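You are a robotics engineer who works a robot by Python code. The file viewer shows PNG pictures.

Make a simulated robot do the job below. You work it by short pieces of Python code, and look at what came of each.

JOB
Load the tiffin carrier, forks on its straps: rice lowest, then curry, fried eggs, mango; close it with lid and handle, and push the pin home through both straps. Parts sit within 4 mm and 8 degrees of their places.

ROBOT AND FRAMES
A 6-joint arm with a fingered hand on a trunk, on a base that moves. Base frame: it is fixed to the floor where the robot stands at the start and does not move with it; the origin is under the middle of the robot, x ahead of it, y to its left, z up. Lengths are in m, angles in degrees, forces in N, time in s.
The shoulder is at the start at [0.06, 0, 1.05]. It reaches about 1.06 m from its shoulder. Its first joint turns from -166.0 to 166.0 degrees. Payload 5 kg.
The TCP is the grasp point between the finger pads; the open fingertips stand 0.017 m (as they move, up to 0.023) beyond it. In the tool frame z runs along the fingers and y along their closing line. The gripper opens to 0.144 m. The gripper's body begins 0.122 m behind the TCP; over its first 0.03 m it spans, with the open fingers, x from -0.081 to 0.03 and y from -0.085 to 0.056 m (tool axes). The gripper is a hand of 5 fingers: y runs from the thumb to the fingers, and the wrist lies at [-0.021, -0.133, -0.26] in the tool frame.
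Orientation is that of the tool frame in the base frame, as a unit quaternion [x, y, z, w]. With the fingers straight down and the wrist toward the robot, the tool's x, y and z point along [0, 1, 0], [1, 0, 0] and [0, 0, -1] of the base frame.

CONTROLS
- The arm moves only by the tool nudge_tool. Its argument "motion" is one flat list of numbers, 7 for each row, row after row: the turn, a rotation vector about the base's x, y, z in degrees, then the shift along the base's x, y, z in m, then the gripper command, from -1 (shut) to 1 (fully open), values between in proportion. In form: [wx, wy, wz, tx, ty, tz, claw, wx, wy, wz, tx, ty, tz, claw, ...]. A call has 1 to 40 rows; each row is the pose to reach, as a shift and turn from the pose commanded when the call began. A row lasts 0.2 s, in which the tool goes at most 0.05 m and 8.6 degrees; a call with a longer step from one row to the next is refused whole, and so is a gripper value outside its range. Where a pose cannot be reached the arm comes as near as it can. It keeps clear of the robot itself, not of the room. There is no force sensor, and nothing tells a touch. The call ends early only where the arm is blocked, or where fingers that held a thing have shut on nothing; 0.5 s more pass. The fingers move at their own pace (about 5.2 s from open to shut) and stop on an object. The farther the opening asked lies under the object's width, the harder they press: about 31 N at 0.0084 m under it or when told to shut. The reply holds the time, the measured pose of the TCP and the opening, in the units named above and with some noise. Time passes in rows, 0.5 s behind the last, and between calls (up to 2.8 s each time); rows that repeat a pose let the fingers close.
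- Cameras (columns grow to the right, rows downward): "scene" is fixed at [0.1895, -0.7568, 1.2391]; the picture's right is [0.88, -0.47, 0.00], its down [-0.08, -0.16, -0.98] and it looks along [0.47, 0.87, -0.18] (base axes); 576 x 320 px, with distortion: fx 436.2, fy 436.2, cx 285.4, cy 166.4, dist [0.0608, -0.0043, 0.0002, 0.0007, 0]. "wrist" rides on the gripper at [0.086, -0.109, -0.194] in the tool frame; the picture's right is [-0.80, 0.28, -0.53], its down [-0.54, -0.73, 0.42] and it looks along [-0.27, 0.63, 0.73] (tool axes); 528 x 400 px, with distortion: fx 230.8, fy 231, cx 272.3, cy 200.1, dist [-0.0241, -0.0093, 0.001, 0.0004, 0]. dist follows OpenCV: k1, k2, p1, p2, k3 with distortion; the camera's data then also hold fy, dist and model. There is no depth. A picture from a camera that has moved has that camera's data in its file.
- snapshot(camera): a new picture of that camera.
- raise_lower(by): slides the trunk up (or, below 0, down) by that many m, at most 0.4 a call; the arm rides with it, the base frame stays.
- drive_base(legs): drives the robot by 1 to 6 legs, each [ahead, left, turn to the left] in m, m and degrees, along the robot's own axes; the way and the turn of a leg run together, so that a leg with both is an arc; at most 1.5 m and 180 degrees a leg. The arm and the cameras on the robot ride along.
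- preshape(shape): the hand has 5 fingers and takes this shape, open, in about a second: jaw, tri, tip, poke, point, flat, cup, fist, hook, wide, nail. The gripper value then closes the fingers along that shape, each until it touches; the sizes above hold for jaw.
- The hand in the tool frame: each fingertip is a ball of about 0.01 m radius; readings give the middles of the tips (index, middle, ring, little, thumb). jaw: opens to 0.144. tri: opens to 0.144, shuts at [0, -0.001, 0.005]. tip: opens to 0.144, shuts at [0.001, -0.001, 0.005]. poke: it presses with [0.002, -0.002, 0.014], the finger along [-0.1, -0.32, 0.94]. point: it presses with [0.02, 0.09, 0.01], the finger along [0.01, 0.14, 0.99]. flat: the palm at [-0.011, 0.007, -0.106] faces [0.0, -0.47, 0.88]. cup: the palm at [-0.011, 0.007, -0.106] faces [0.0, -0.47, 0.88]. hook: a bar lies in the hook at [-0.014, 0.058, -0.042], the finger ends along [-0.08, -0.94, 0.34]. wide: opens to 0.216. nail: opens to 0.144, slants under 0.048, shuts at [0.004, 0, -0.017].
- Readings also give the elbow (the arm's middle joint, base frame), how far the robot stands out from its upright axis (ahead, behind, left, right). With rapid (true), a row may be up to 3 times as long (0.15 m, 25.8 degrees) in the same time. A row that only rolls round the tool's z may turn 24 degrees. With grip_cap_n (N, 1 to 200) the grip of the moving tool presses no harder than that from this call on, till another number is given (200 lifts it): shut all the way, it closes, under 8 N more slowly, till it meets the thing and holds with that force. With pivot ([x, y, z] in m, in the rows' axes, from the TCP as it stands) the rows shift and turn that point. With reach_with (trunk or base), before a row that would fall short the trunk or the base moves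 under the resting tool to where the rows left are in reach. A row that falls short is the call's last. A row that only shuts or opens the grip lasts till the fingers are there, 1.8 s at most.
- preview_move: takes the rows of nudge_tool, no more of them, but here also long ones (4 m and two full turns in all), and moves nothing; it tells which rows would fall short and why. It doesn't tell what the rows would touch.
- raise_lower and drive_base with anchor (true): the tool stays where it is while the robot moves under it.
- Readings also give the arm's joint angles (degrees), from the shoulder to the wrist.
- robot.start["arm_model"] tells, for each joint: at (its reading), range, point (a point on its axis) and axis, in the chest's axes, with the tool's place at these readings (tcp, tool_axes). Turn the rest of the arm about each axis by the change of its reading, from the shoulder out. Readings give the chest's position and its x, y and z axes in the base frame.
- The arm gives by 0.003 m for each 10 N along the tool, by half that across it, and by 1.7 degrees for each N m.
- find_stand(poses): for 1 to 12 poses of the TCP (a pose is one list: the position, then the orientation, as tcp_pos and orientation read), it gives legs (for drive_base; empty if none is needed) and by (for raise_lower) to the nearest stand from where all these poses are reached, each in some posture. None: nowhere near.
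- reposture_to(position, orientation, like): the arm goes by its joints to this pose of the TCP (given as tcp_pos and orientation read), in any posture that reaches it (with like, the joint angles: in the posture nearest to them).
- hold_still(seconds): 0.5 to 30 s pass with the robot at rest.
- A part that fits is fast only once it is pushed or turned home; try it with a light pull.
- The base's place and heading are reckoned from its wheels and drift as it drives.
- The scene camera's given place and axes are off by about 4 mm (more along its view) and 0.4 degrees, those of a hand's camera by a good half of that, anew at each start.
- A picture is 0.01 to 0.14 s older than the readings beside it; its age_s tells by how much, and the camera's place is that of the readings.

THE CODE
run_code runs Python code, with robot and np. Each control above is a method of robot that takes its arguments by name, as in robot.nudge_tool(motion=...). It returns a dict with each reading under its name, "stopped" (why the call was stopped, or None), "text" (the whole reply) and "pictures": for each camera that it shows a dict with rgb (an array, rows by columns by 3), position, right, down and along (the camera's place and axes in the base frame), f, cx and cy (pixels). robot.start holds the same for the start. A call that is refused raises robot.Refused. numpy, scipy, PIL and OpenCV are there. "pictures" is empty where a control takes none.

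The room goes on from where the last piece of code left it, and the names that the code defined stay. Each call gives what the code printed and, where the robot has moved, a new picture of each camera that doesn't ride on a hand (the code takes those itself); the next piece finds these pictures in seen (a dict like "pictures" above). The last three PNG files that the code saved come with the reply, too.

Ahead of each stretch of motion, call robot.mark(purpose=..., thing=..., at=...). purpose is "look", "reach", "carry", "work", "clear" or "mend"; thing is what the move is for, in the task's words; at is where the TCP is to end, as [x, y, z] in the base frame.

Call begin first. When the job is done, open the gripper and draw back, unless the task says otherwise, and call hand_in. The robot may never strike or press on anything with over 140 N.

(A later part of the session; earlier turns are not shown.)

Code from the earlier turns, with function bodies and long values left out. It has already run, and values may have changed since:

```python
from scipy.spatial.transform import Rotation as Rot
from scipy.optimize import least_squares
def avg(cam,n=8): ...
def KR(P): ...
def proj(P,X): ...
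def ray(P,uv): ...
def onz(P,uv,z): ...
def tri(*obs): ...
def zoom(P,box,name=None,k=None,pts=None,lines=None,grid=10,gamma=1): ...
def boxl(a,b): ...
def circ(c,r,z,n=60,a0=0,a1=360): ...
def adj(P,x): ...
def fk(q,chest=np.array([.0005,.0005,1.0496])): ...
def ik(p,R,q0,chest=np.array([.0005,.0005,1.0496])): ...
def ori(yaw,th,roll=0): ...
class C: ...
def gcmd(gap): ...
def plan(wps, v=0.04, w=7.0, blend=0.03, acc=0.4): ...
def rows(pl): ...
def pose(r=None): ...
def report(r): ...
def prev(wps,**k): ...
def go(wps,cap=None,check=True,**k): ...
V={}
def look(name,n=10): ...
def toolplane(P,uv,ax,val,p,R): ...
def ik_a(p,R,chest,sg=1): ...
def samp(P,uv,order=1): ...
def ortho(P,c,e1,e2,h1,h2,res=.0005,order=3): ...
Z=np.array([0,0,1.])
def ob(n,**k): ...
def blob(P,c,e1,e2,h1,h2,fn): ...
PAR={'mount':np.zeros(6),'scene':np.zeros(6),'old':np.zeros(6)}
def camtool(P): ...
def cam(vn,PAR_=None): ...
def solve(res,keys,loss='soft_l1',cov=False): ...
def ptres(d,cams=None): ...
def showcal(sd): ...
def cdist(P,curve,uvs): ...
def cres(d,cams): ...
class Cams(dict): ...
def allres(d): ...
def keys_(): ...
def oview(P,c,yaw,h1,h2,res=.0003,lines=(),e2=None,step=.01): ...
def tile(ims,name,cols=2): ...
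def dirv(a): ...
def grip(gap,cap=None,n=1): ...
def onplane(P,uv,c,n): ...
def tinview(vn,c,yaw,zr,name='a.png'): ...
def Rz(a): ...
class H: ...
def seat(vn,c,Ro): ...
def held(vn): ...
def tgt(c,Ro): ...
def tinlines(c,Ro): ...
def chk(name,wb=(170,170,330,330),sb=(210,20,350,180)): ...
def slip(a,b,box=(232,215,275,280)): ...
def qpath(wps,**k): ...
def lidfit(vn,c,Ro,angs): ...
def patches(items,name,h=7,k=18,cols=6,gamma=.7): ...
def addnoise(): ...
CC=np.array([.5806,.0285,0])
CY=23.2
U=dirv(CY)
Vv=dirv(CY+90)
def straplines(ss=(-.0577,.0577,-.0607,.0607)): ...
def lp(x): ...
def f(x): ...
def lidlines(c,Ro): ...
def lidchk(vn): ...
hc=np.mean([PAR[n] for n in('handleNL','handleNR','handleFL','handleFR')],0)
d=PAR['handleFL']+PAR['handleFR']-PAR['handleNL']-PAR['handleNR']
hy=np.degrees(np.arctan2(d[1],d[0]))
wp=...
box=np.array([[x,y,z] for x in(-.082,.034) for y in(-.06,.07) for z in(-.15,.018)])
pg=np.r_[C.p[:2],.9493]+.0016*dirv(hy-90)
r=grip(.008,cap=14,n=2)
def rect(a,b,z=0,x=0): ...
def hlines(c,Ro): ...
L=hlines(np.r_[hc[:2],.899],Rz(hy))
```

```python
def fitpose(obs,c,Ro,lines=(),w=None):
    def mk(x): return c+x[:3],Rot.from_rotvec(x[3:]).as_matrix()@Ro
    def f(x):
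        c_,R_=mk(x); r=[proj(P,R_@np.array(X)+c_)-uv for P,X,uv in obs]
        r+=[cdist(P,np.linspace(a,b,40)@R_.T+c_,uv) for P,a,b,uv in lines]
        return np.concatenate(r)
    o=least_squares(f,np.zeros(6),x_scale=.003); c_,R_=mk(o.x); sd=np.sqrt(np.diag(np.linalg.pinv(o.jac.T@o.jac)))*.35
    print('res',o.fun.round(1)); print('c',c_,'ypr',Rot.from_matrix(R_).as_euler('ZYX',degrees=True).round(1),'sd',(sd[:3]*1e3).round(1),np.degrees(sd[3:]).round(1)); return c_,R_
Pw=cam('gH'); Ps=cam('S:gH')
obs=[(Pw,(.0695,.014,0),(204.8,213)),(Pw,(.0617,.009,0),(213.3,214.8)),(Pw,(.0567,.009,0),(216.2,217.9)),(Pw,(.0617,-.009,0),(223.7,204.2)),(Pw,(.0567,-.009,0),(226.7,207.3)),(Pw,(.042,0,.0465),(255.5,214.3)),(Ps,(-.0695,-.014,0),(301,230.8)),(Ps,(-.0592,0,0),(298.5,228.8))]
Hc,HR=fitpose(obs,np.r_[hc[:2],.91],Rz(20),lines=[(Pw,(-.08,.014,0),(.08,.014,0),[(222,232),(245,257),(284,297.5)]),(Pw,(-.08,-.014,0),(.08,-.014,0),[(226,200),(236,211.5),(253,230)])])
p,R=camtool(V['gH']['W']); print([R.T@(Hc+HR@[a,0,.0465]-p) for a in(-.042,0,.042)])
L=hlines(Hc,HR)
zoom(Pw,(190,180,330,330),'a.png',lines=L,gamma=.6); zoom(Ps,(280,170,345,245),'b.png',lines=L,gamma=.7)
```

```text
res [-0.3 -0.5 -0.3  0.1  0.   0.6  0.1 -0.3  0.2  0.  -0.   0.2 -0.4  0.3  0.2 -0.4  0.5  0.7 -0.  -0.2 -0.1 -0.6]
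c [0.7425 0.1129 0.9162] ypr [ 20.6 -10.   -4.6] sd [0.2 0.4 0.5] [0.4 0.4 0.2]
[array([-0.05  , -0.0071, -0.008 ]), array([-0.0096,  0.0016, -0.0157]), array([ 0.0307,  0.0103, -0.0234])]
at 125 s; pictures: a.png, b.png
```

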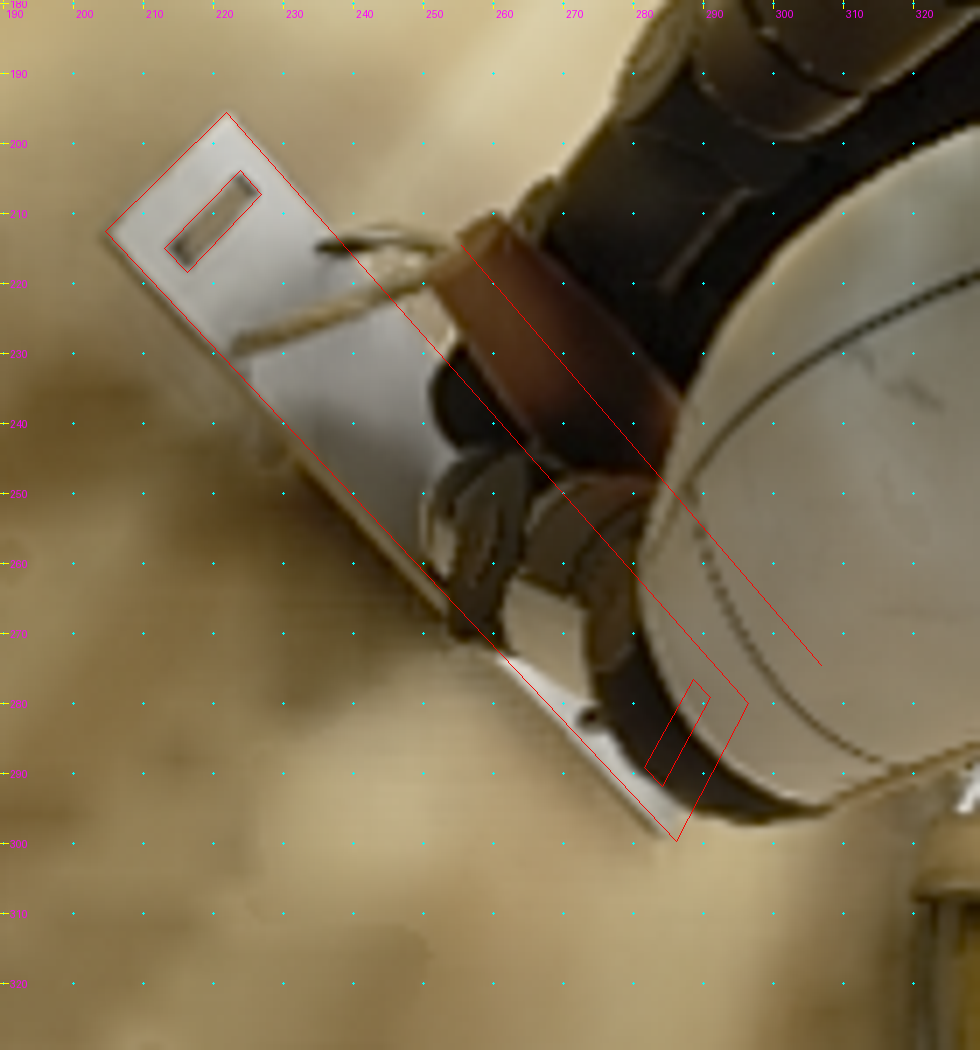

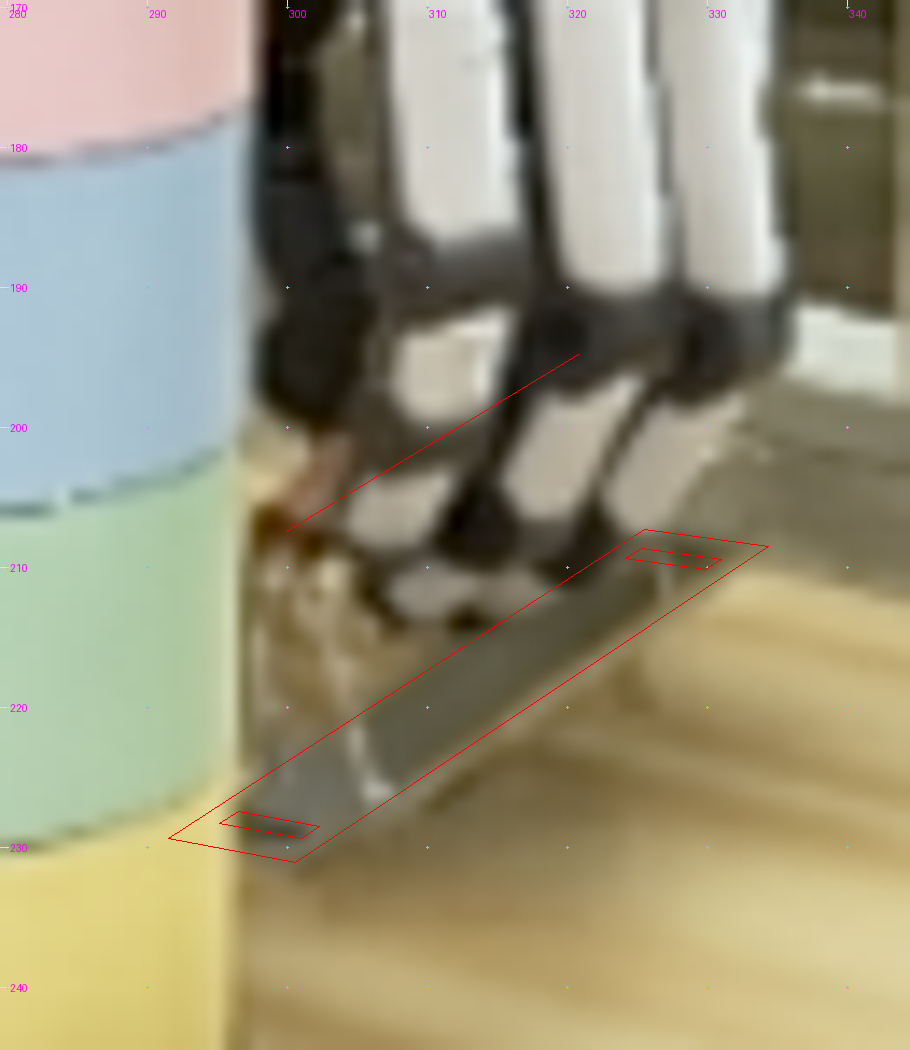

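```python
seat('gH',Hc,HR); H.lines=hlines
OFF=np.array([-.0005,.0013,0])
p0_,R0_=tgt([.74,.112,1.02],Rz(22)); p1,R1=tgt([.725,.10,1.17],Rz(CY)); p2,_=tgt(CC+.10*U+1.186*Z,Rz(CY)); pt,Rt=tgt(CC+1.168*Z,Rz(CY)); pt=pt+OFF
robot.mark(purpose='carry',thing='handle',at=(pt-[0,0,.032]).tolist())
go([(p0_,R0_,None),(p1,R1,None),(p2,None,None),(pt+[0,0,.014],None,None),(pt,None,None)],v=.03,blend=.02,acc=.2)
def hchk(vn,new=True):
    if new: look(vn); addnoise()
    c,Ro=held(vn); print('u,v,z',round((c-CC)@U,4),round((c-CC)@Vv,4),round(c[2],4)); print(C.last['fingertips'])
    L=hlines(c,Ro)+straplines()
    tile([zoom(cam(vn),(180,180,310,325),gamma=.6,k=6,lines=L),zoom(cam(vn),(180,180,310,325),gamma=.6,k=6)],'a.png'); tile([zoom(cam('S:'+vn),(230,95,310,155),gamma=.6,lines=L,k=10),zoom(cam('S:'+vn),(230,95,310,155),gamma=.6,k=10)],'b.png')
hchk('tH')
```

```text
seat [-0.0021  0.007   0.0298]
t 129.0 tcp [0.585  0.0371 1.198 ] err mm [1.3 0.4 0.3] deg [-0.38 -0.14 -0.29] gap 0.0044 q [-41.0, 6.7, 0.0, 91.9, -67.3, 114.1, 56.2] chest [0.1113, -0.1875, 1.1468] stopped None
u,v,z 0.0018 0.0022 1.1667
[[0.0084, 0.0107, 0.006], [-0.015, 0.0131, 0.0061], [-0.0388, 0.0126, 0.0003], [-0.0602, 0.0093, -0.0172], [-0.0008, -0.0148, 0.0037]]
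at 129 s; pictures: scene, a.png, b.png
```

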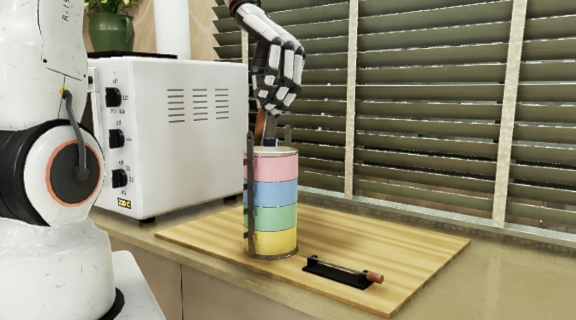

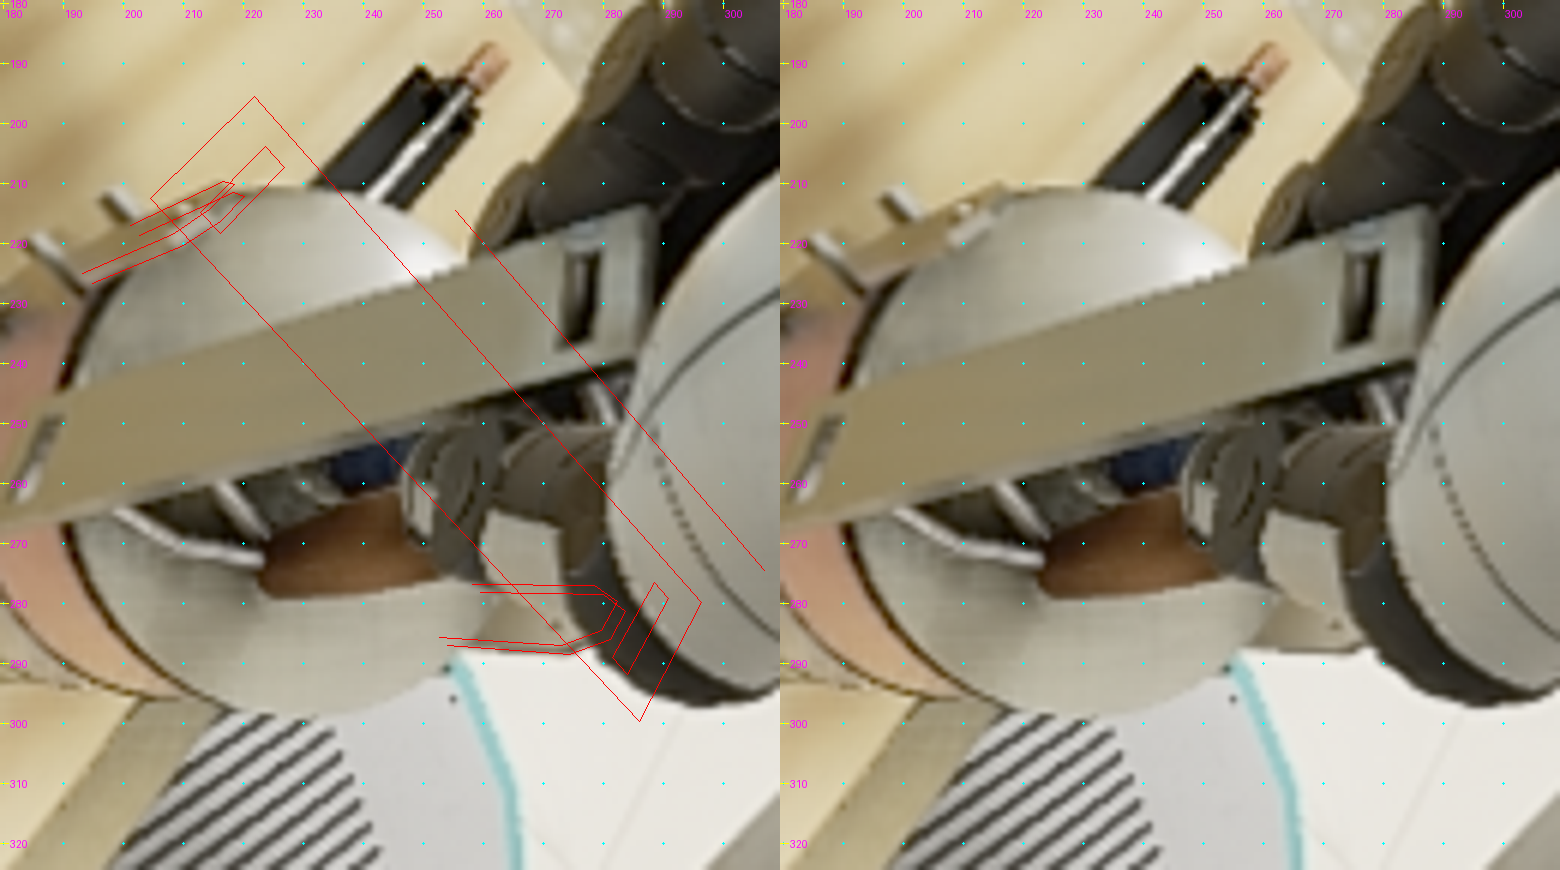

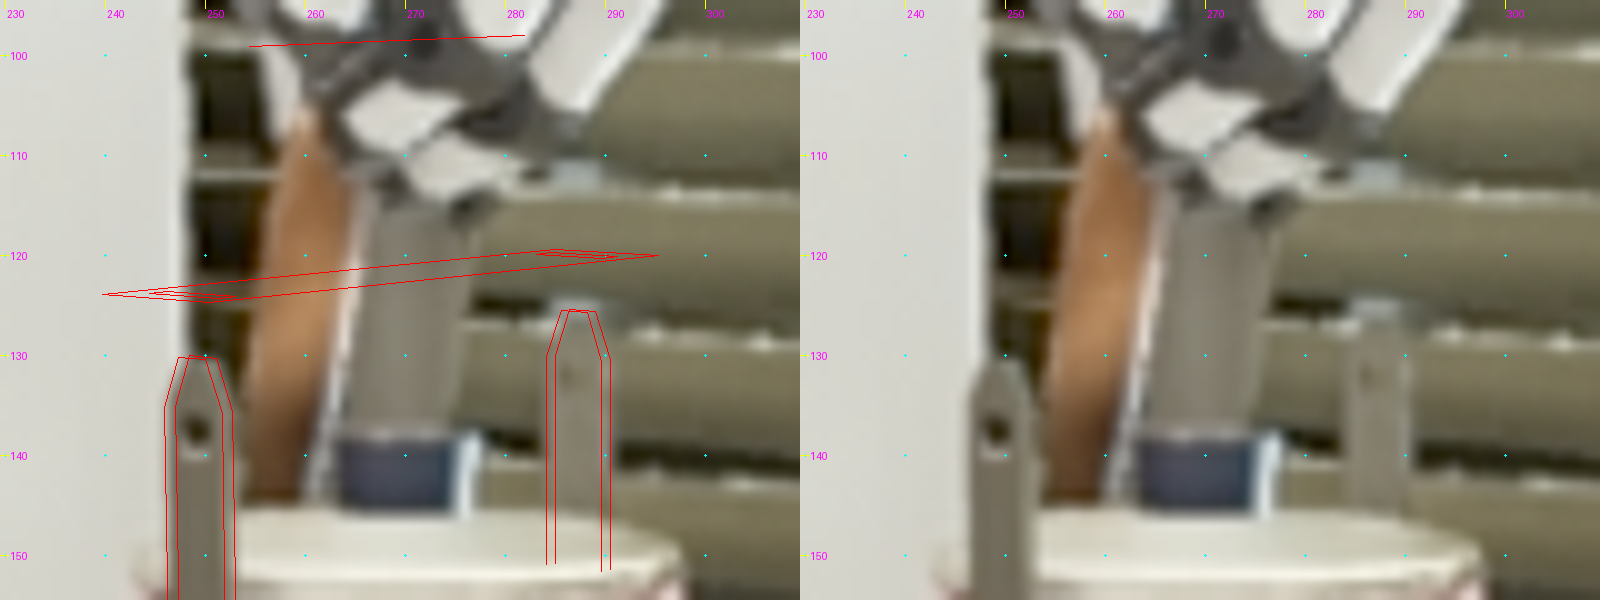

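```python
print(C.last['text'])
zoom(cam('tH'),(150,195,300,305),'a.png',gamma=.55,k=10,grid=5); zoom(cam('S:tH'),(225,60,315,190),'b.png',gamma=.55,k=8); zoom(cam('tH'),(0,0,528,400),'c.png',k=3,grid=20)
```

```text
t: 129.0
tcp_pos: [0.585, 0.0371, 1.198]
orientation: [0.948, 0.303, -0.095, -0.027]
finger_gap: 0.0044
shape: jaw
fingertips: [[0.0084, 0.0107, 0.006], [-0.015, 0.0131, 0.0061], [-0.0388, 0.0126, 0.0003], [-0.0602, 0.0093, -0.0172], [-0.0008, -0.0148, 0.0037]]
joint angles: [-41.0, 6.7, 0.0, 91.9, -67.3, 114.1, 56.2]
elbow: [0.2318, -0.1337, 1.4944]
joints allow a turn about the tool's z of: [40.0, -190.0]
trunk travel left (down, up): [-0.557, 0.033]
robot x, y, heading: [0.1129, -0.193, -0.2]
stands out: [0.553, 0.319, 0.397, 0.319]
chest position: [0.1113, -0.1875, 1.1468]
chest axes: [[1.0, -0.0017, -0.0007], [0.0017, 1.0, -0.0012], [0.0007, 0.0012, 1.0]]
at 129 s; pictures: a.png, b.png, c.png
```

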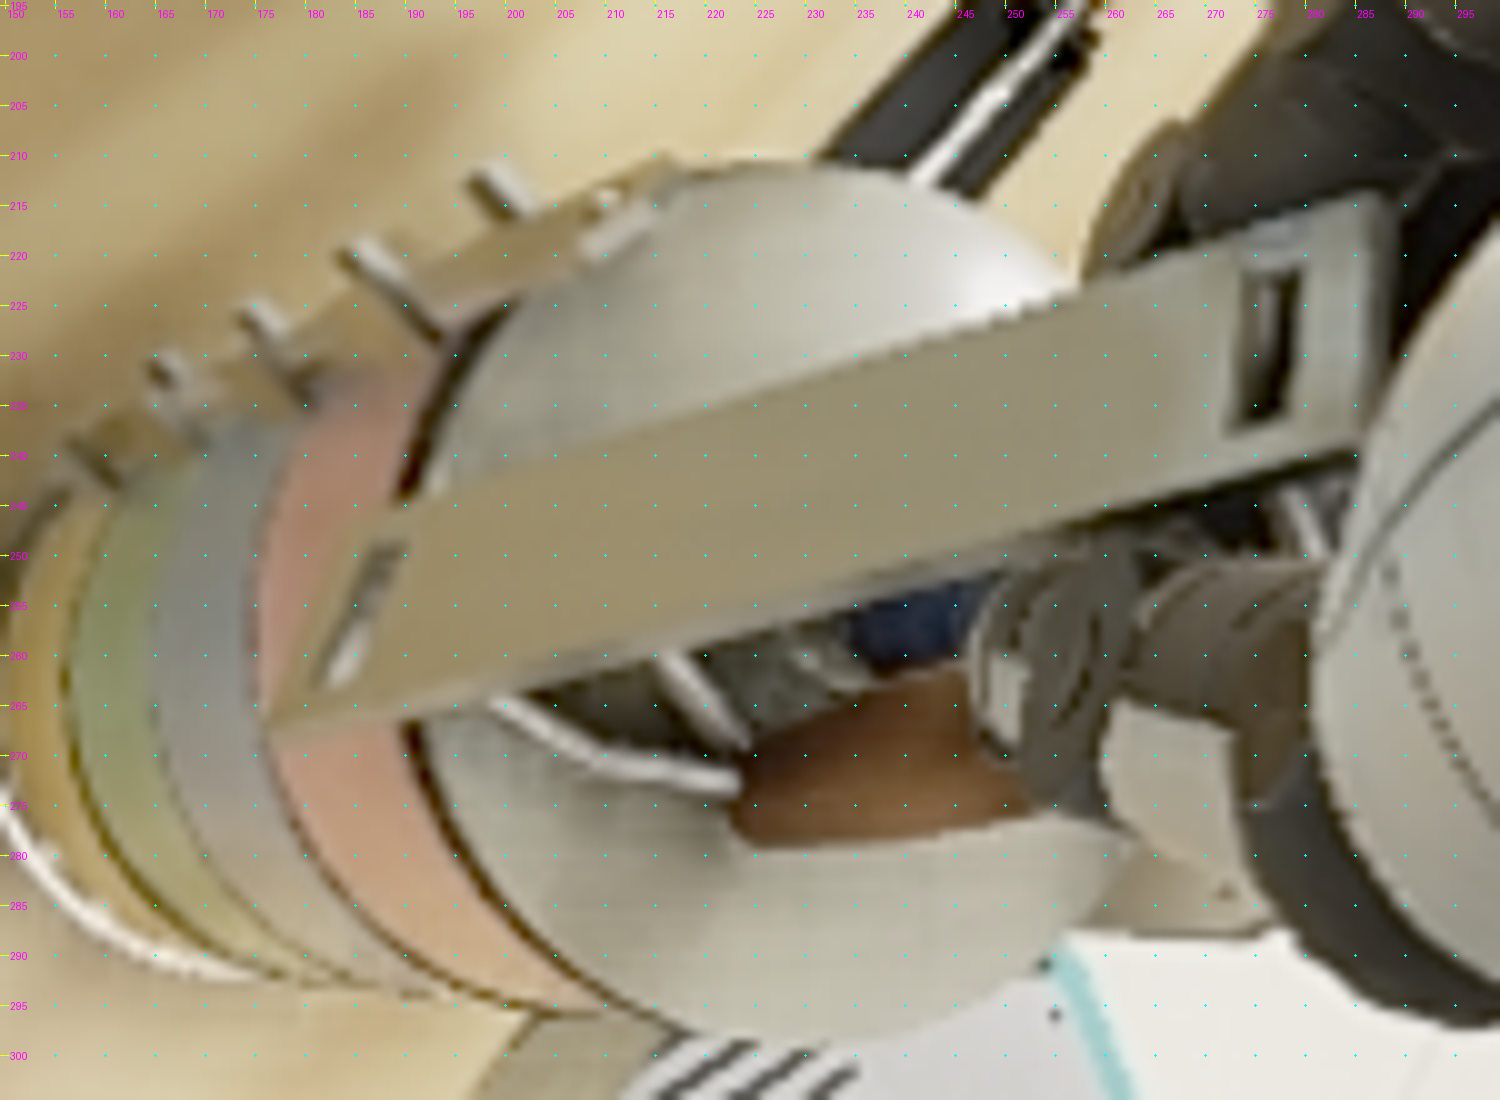

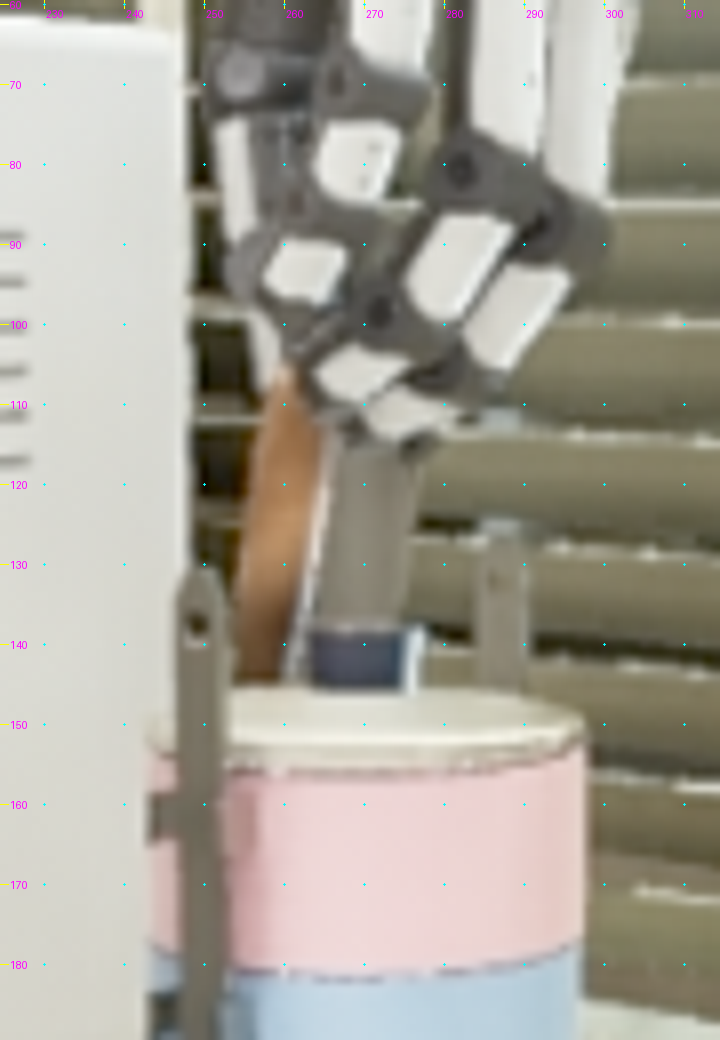

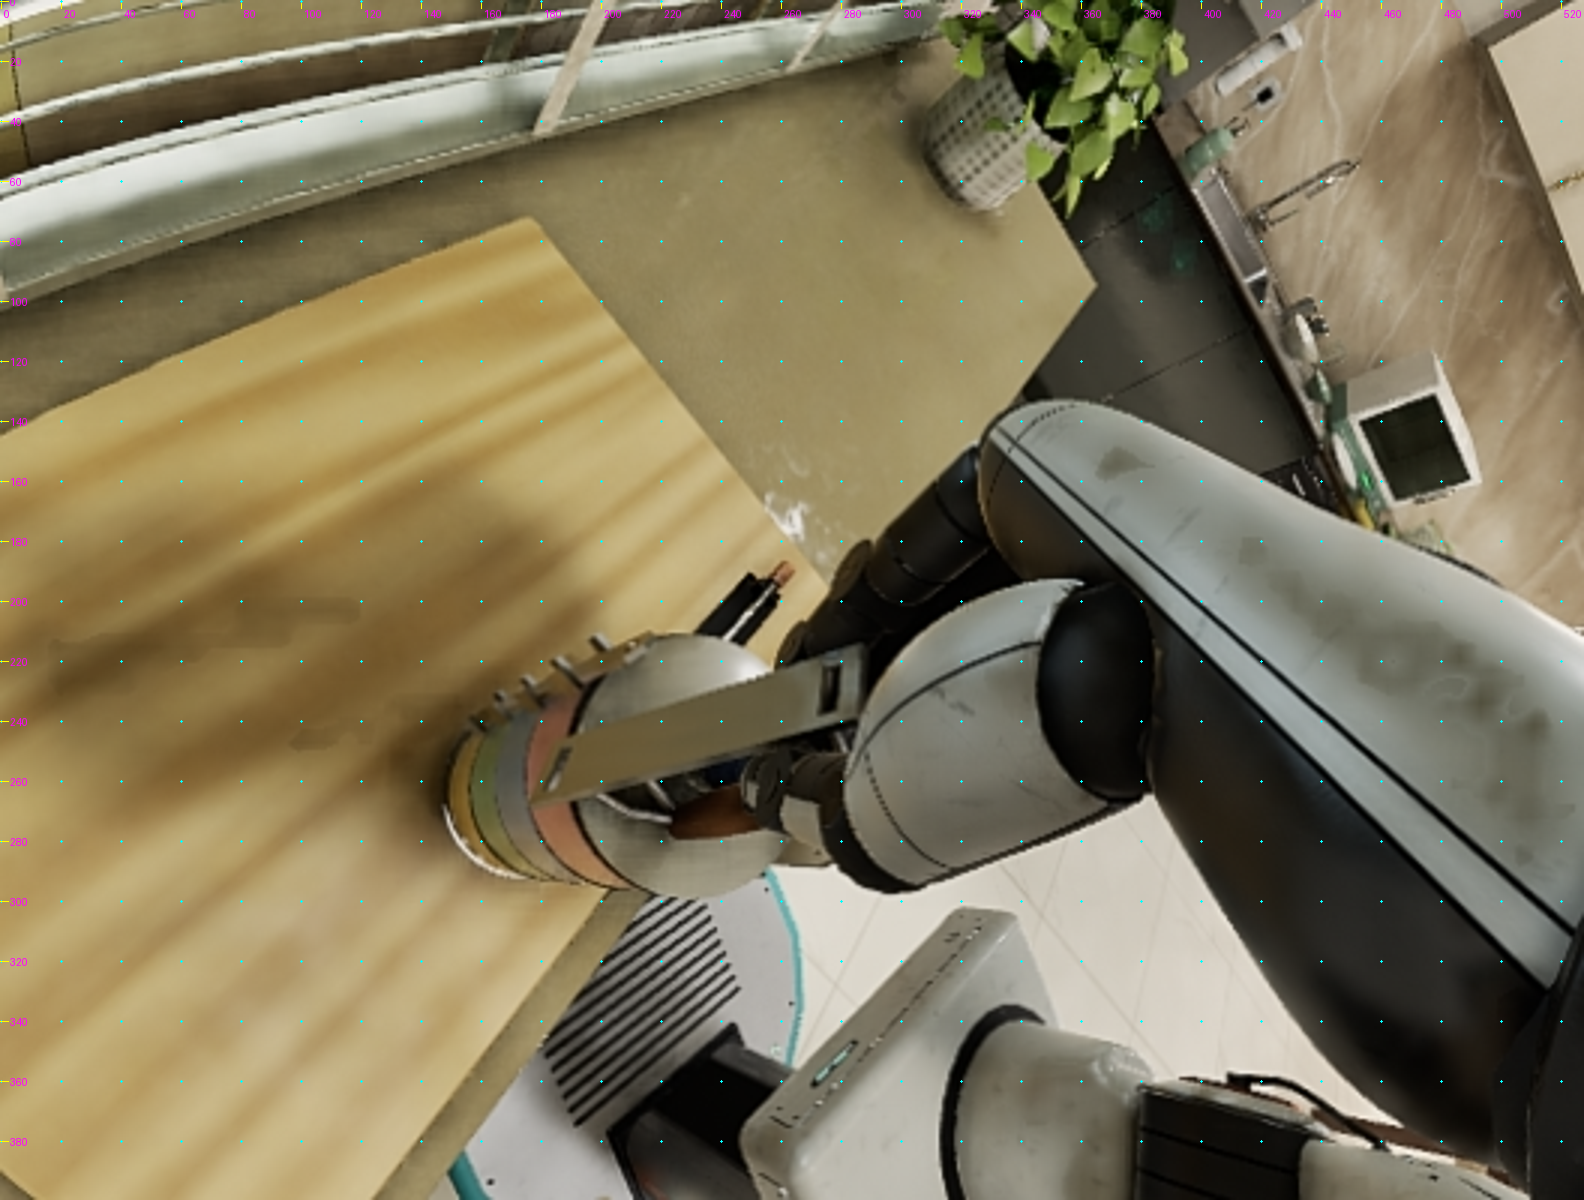

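```python
Pw=cam('tH'); Ps=cam('S:tH')
obs=[(Pw,(.0695,-.014,-.003),(287,213.5)),(Pw,(.0695,.014,-.003),(284.8,238.8)),(Pw,(-.0695,.014,-.003),(175.6,266.7)),(Pw,(-.0695,-.014,-.003),(186,245.5)),(Pw,(.0592,0,-.003),(276,229.3)),(Pw,(-.0592,0,-.003),(185.8,255.8)),(Pw,(-.042,0,.0465),(225,273.5))]
Hc,HR=fitpose(obs,np.array([.6,.06,1.15]),Rz(50)@Rot.from_euler('y',-85,degrees=True).as_matrix(),lines=[(Ps,(-.06,0,.0465),(.06,0,.0465),[(260.8,116),(258.3,130),(256.8,141)]),(Ps,(-.08,-.014,0),(.08,-.014,0),[(276.7,118),(274.8,135)])])
p,R=camtool(V['tH']['W'])
for n,X in dict(griptop=(.042,0,.0465),gripbot=(-.042,0,.0465),platetop=(.0695,0,0),platebot=(-.0695,0,0),legL=(.043,.012,0),legR=(.043,-.012,0),lowL=(-.043,.012,.01),lowR=(-.043,-.012,.01)).items():
    Xw=Hc+HR@X; print(n,'tool',R.T@(Xw-p),'uvz',np.array([(Xw-CC)@U,(Xw-CC)@Vv,Xw[2]]))
L=hlines(Hc,HR)
zoom(Pw,(150,195,300,305),'a.png',lines=L,gamma=.6); zoom(Ps,(225,60,315,190),'b.png',lines=L,gamma=.7)
```

```text
res [ 0.3  0.7 -0.3 -0.  -0.3  0.4 -0.7  0.7 -0.1 -0.5  0.7 -1.3  0.5  0.3 -0.2  0.5  0.5  0.1 -0.7]
c [0.6009 0.0627 1.171 ] ypr [-94.1 -68.5 129.4] sd [0.2 0.6 0.9] [0.3 0.1 0.4]
griptop tool [-0.028  -0.0006  0.0018] uvz [-0.0195  0.0019  1.1992]
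gripbot tool [ 0.0044 -0.0157  0.0779] uvz [-0.0053  0.0292  1.1211]
platetop tool [ 0.0042  0.0044 -0.0413] uvz [0.0204 0.0009 1.2356]
platebot tool [ 0.0578 -0.0206  0.0845] uvz [0.0438 0.0461 1.1063]
legL tool [ 0.0135 -0.0122 -0.0193] uvz [0.0221 0.0206 1.2144]
legR tool [ 0.0152  0.0115 -0.0153] uvz [ 0.0277 -0.0017  1.2076]
lowL tool [ 0.0375 -0.0276  0.0625] uvz [0.027 0.047 1.132]
lowR tool [ 0.0392 -0.004   0.0664] uvz [0.0326 0.0246 1.1252]
at 129 s; pictures: a.png, b.png
```

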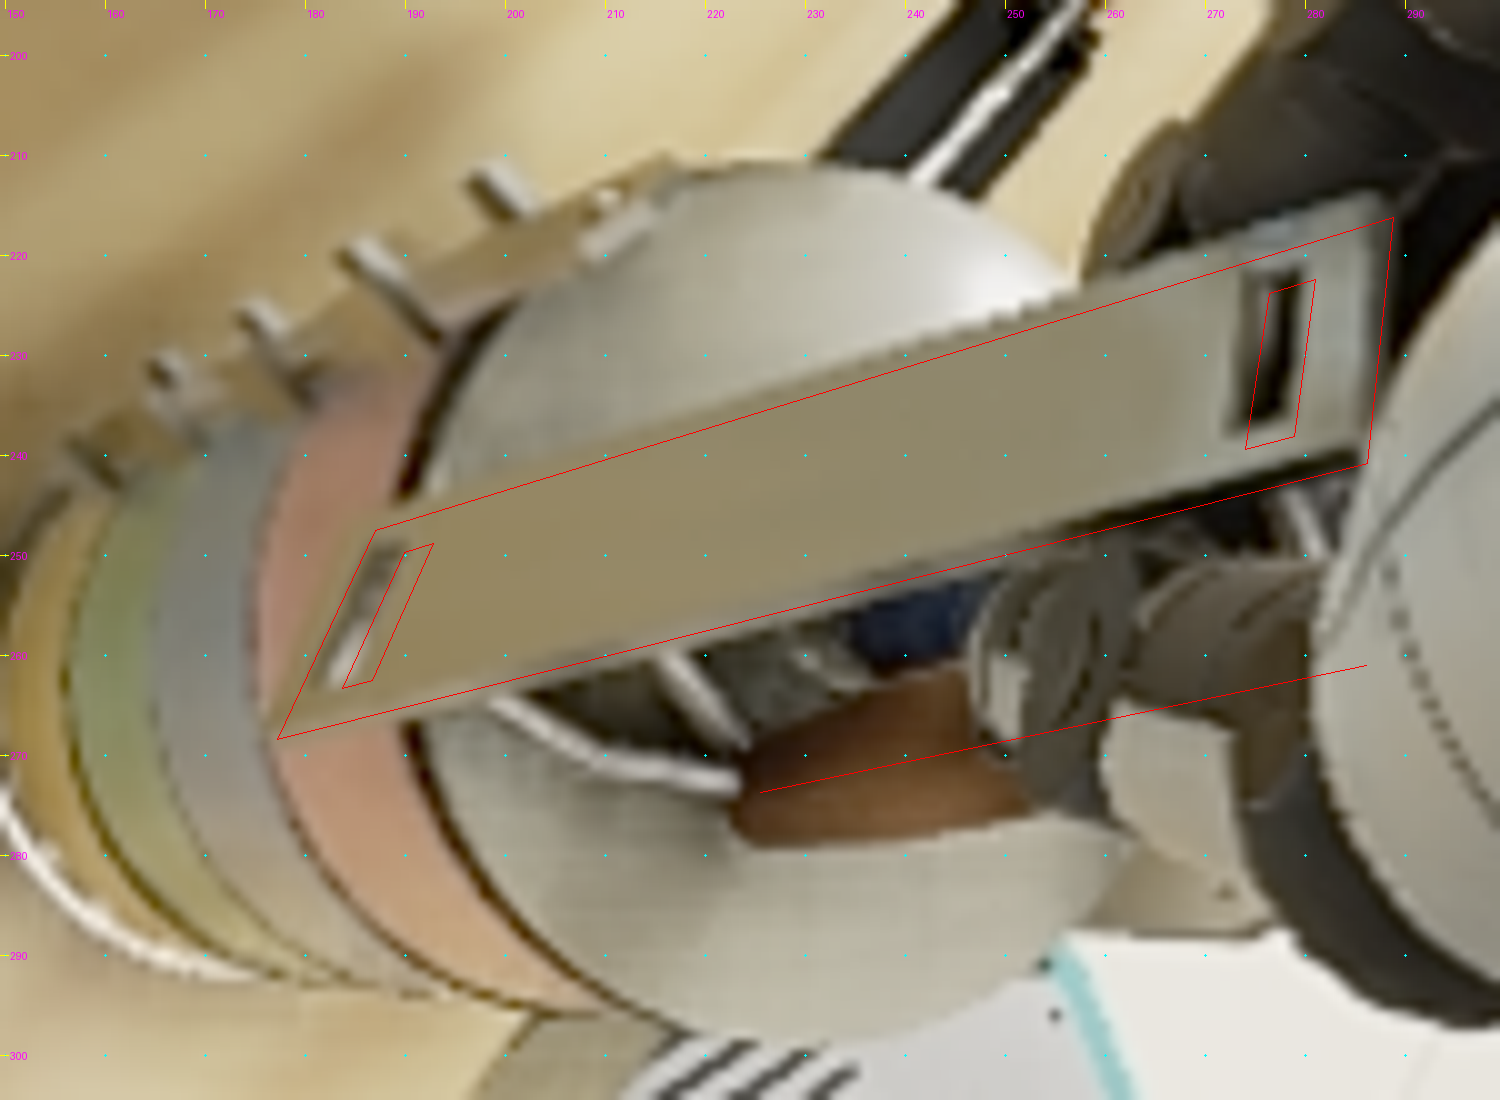

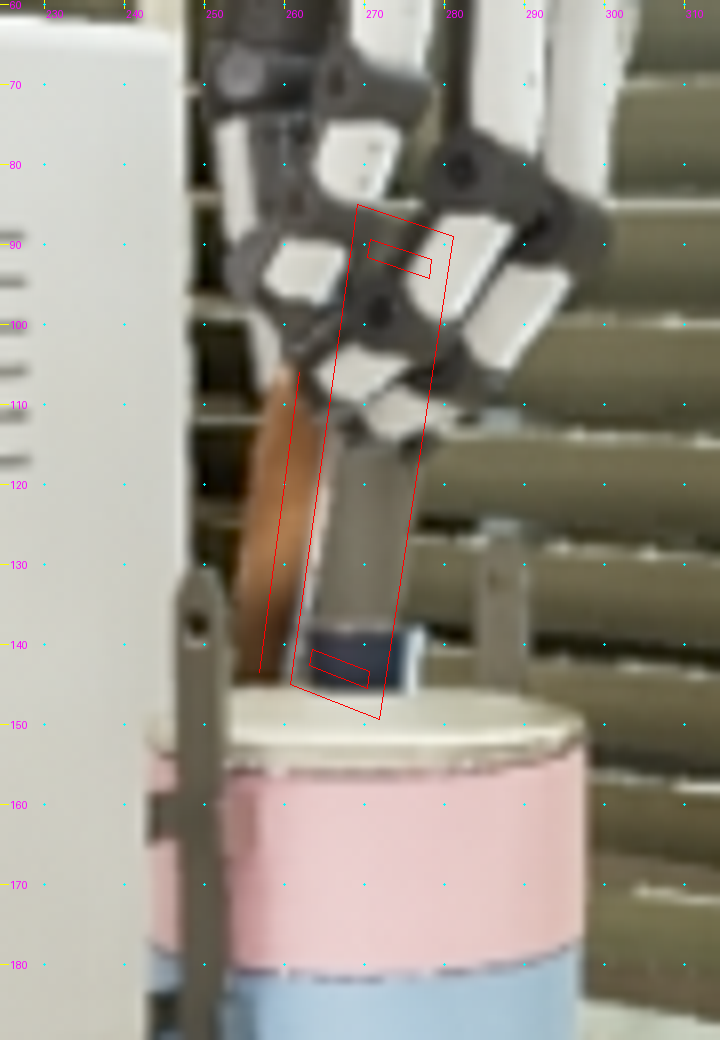

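```python
def uvz(u,v,z): return CC+u*U+v*Vv+z*Z
robot.mark(purpose='mend',thing='handle',at=uvz(.18,.035,1.02).tolist())
go([(uvz(.02,.04,1.215),None,None),(uvz(.045,.09,1.232),None,None),(uvz(.10,.115,1.225),ori(43,98),None),(uvz(.175,.06,1.17),ori(56,92),None),(uvz(.18,.035,1.02),ori(60,90),None)],v=.016,blend=.02,acc=.15)
v=look('hH'); addnoise(); print(C.last['fingertips'])
zoom(cam('hH'),(170,195,320,315),'a.png',gamma=.55,k=9,grid=5); zoom(cam('S:hH'),(270,130,350,240),'b.png',gamma=.55,k=9)
```

```text
t 136.0 tcp [0.7328 0.1306 1.0191] err mm [ 0.5 -1.  -0.9] deg [0.04 0.16 0.  ] gap 0.0044 q [-40.2, 26.1, 0.0, 93.3, -61.0, 64.7, 76.5] chest [0.1118, -0.1872, 1.1468] stopped None
[[0.0084, 0.0107, 0.006], [-0.015, 0.0131, 0.0061], [-0.0388, 0.0126, 0.0003], [-0.0602, 0.0093, -0.0172], [-0.0008, -0.0148, 0.0037]]
at 136 s; pictures: scene, a.png, b.png
```

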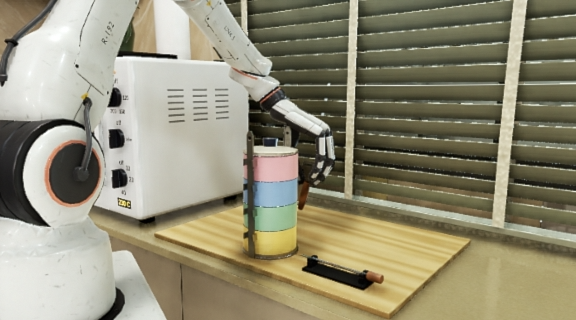

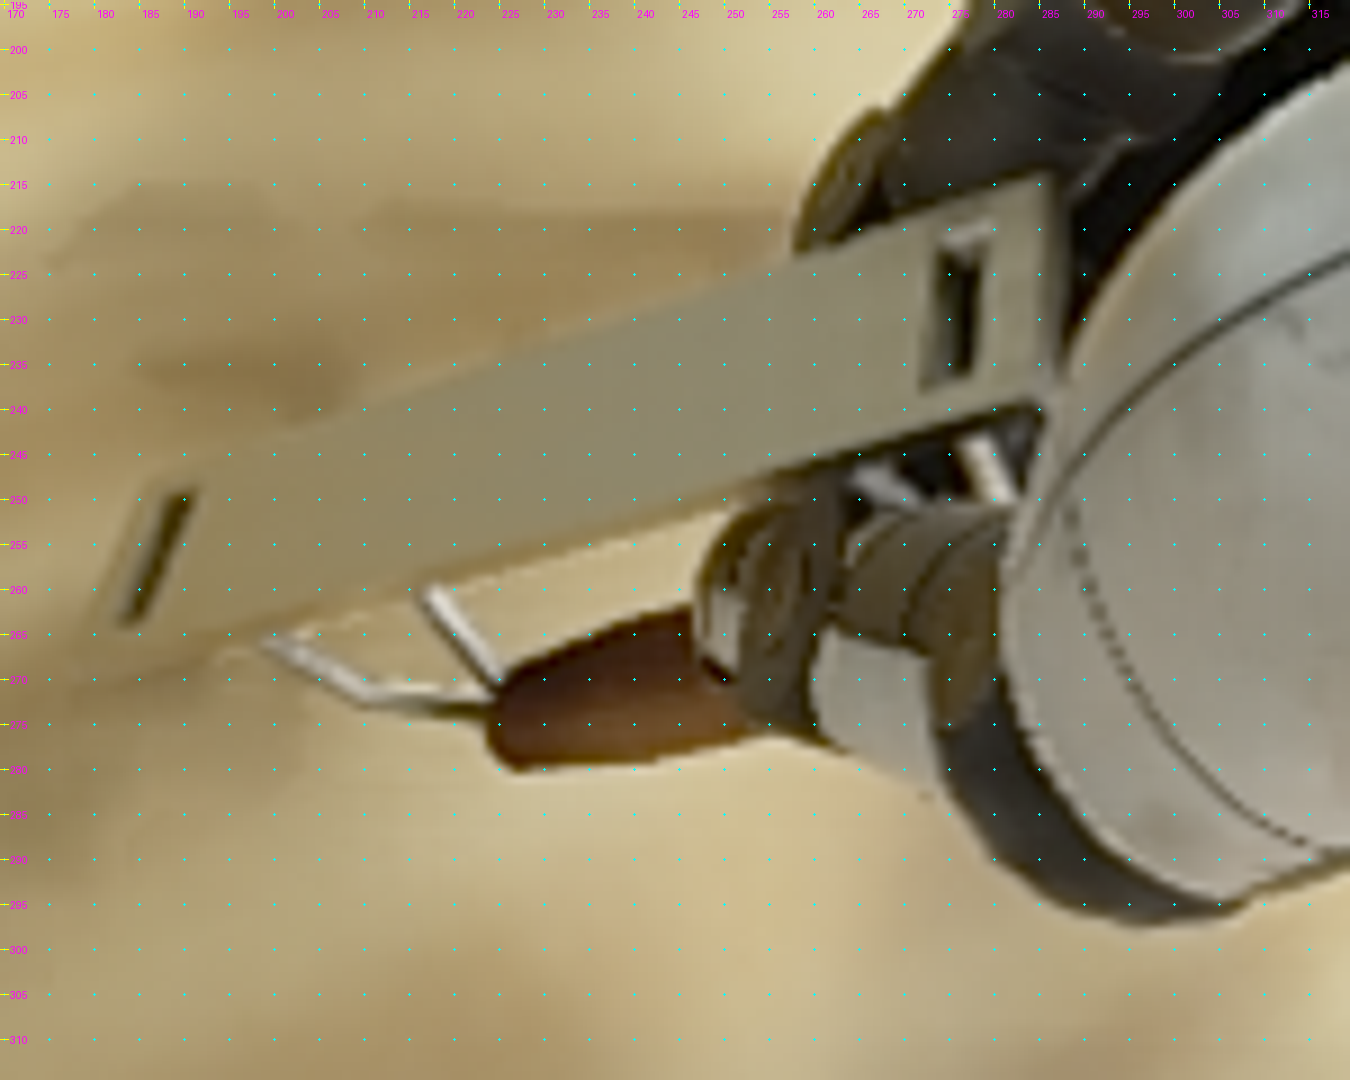

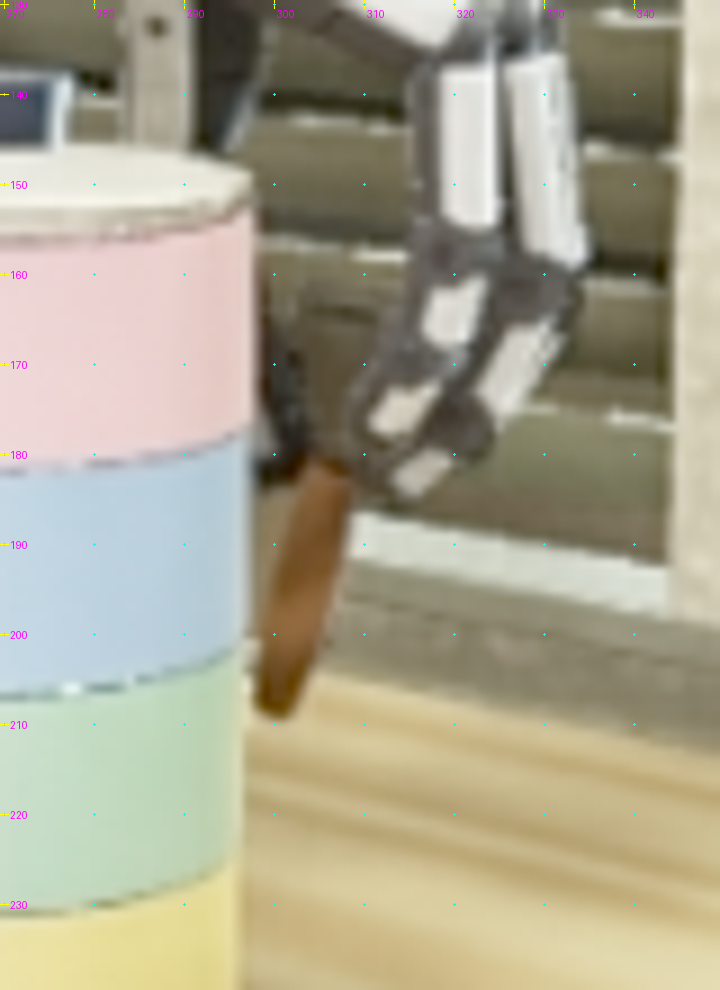

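```python
go([(C.p+[0,0,-.014],None,None),(C.p+[0,0,-.017],None,gcmd(.013))],v=.006,acc=.5,blend=0,cap=6)
v=look('hH2'); addnoise(); print(C.last['fingertips'])
zoom(cam('hH2'),(170,195,320,315),'a.png',gamma=.55,k=9,grid=5); zoom(cam('S:hH2'),(270,130,350,240),'b.png',gamma=.55,k=9)
```

```text
t 137.4 tcp [0.7316 0.1306 1.0018] err mm [-0.7 -1.  -1.2] deg [0.04 0.16 0.  ] gap 0.0097 q [-40.1, 27.3, 0.0, 94.1, -61.4, 62.9, 78.7] chest [0.1118, -0.1872, 1.1468] stopped None
[[0.0075, 0.0163, 0.0057], [-0.0162, 0.0167, 0.0059], [-0.0391, 0.0161, 0.0004], [-0.0605, 0.0127, -0.0177], [-0.0001, -0.0186, 0.0054]]
at 138 s; pictures: scene, a.png, b.png
```

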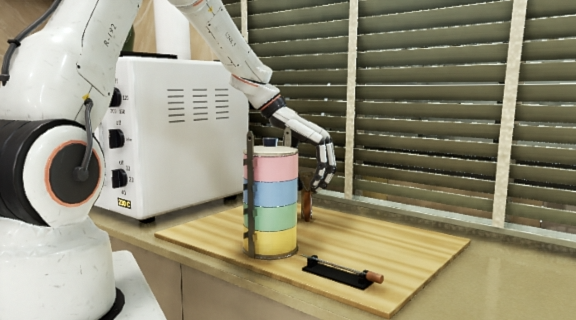

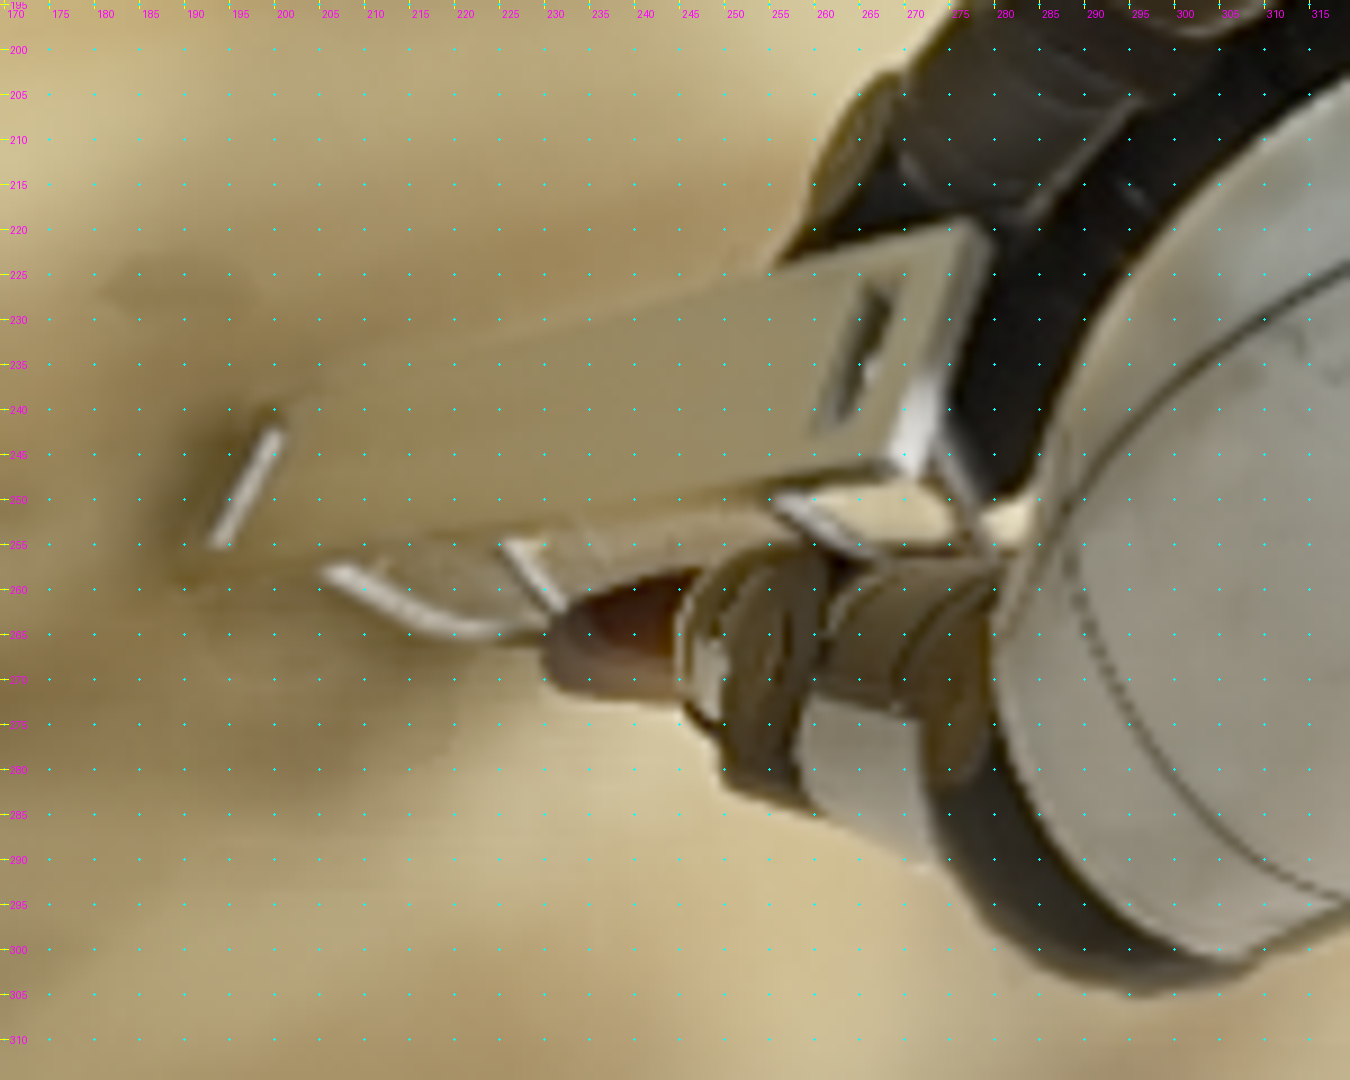

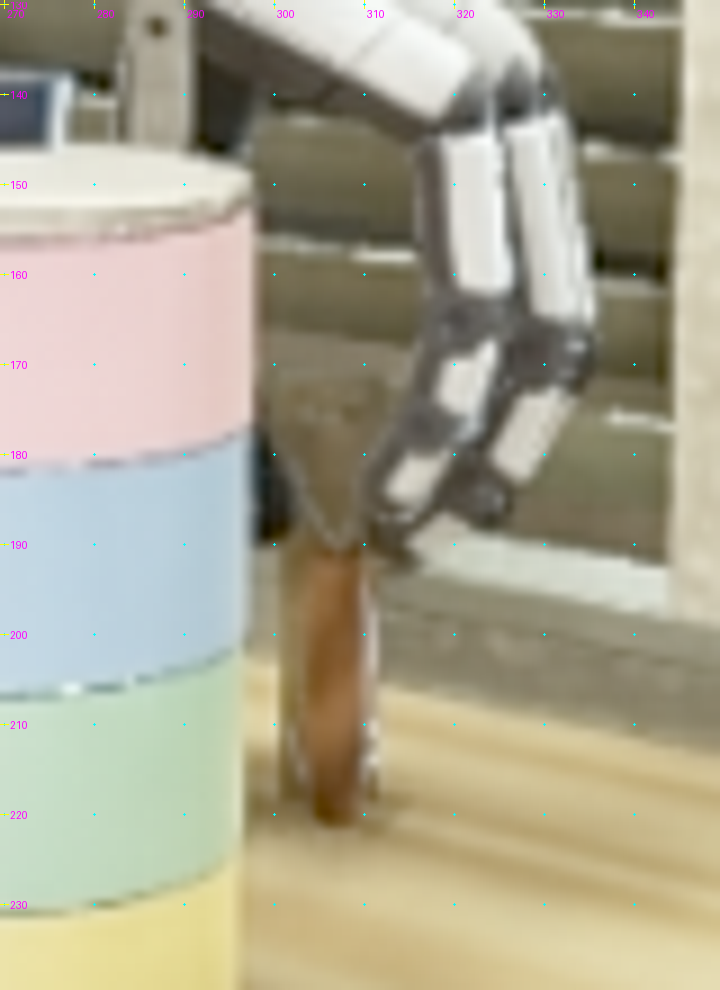

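```python
Pw=cam('hH2'); Ps=cam('S:hH2')
obs=[(Pw,(.0695,-.014,-.003),(277.3,218.5)),(Pw,(.0695,.014,-.003),(268.3,245.3)),(Pw,(.0592,0,-.003),(264.3,234)),(Pw,(-.0592,0,-.003),(196.8,248.7)),(Pw,(-.042,0,.0465),(232,266.8)),(Ps,(.042,0,.0465),(307,191.3)),(Ps,(-.042,0,.0465),(306.3,220.7))]
Hc,HR=fitpose(obs,C.p+[.01,.02,-.04],Rz(60)@Rot.from_euler('y',-100,degrees=True).as_matrix(),lines=[(Pw,(-.08,.014,-.003),(.08,.014,-.003),[(225,252),(245,249)])])
def hinfo(vn):
    p,R=camtool(V[vn]['W']); print('axes',HR.T)
    for n,X in dict(griptop=(.042,0,.0465),gripbot=(-.042,0,.0465),platetop=(.0695,0,0),platebot=(-.0695,0,0),legs=(.043,0,0)).items():
        Xw=Hc+HR@X; print(n,'tool',R.T@(Xw-p),'base',Xw)
    print('tips in handle',(np.array(C.last['fingertips'])@R.T+p-Hc)@HR)
hinfo('hH2')
zoom(Pw,(170,195,320,315),'a.png',lines=hlines(Hc,HR),gamma=.6)
```

```text
res [-0.4  1.1  0.  -0.4  0.3 -0.5 -0.4 -0.4  0.3  0.3  0.3 -0.2  0.4 -0.3  0.4 -0.1]
c [0.7469 0.1543 0.9631] ypr [-119.   -73.5  179. ] sd [0.2 0.3 0.5] [0.2 0.2 0.4]
axes [[-0.1376 -0.2485  0.9588]
 [-0.8667  0.4988  0.0049]
 [-0.4795 -0.8303 -0.2841]]
griptop tool [-0.0287  0.0012  0.0117] base [0.7188 0.1053 0.9901]
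gripbot tool [-0.0047  0.001   0.0923] base [0.7304 0.1262 0.9096]
platetop tool [ 0.0081  0.0011 -0.0279] base [0.7373 0.1371 1.0297]
platebot tool [0.0477 0.0008 0.1054] base [0.7565 0.1716 0.8964]
legs tool [ 0.0156  0.001  -0.0025] base [0.741  0.1436 1.0043]
tips in handle [[ 0.0375 -0.0153  0.0102]
 [ 0.0441 -0.0156  0.0329]
 [ 0.0559 -0.0149  0.0533]
 [ 0.0793 -0.0114  0.0687]
 [ 0.0399  0.0197  0.0172]]
at 138 s; pictures: a.png
```

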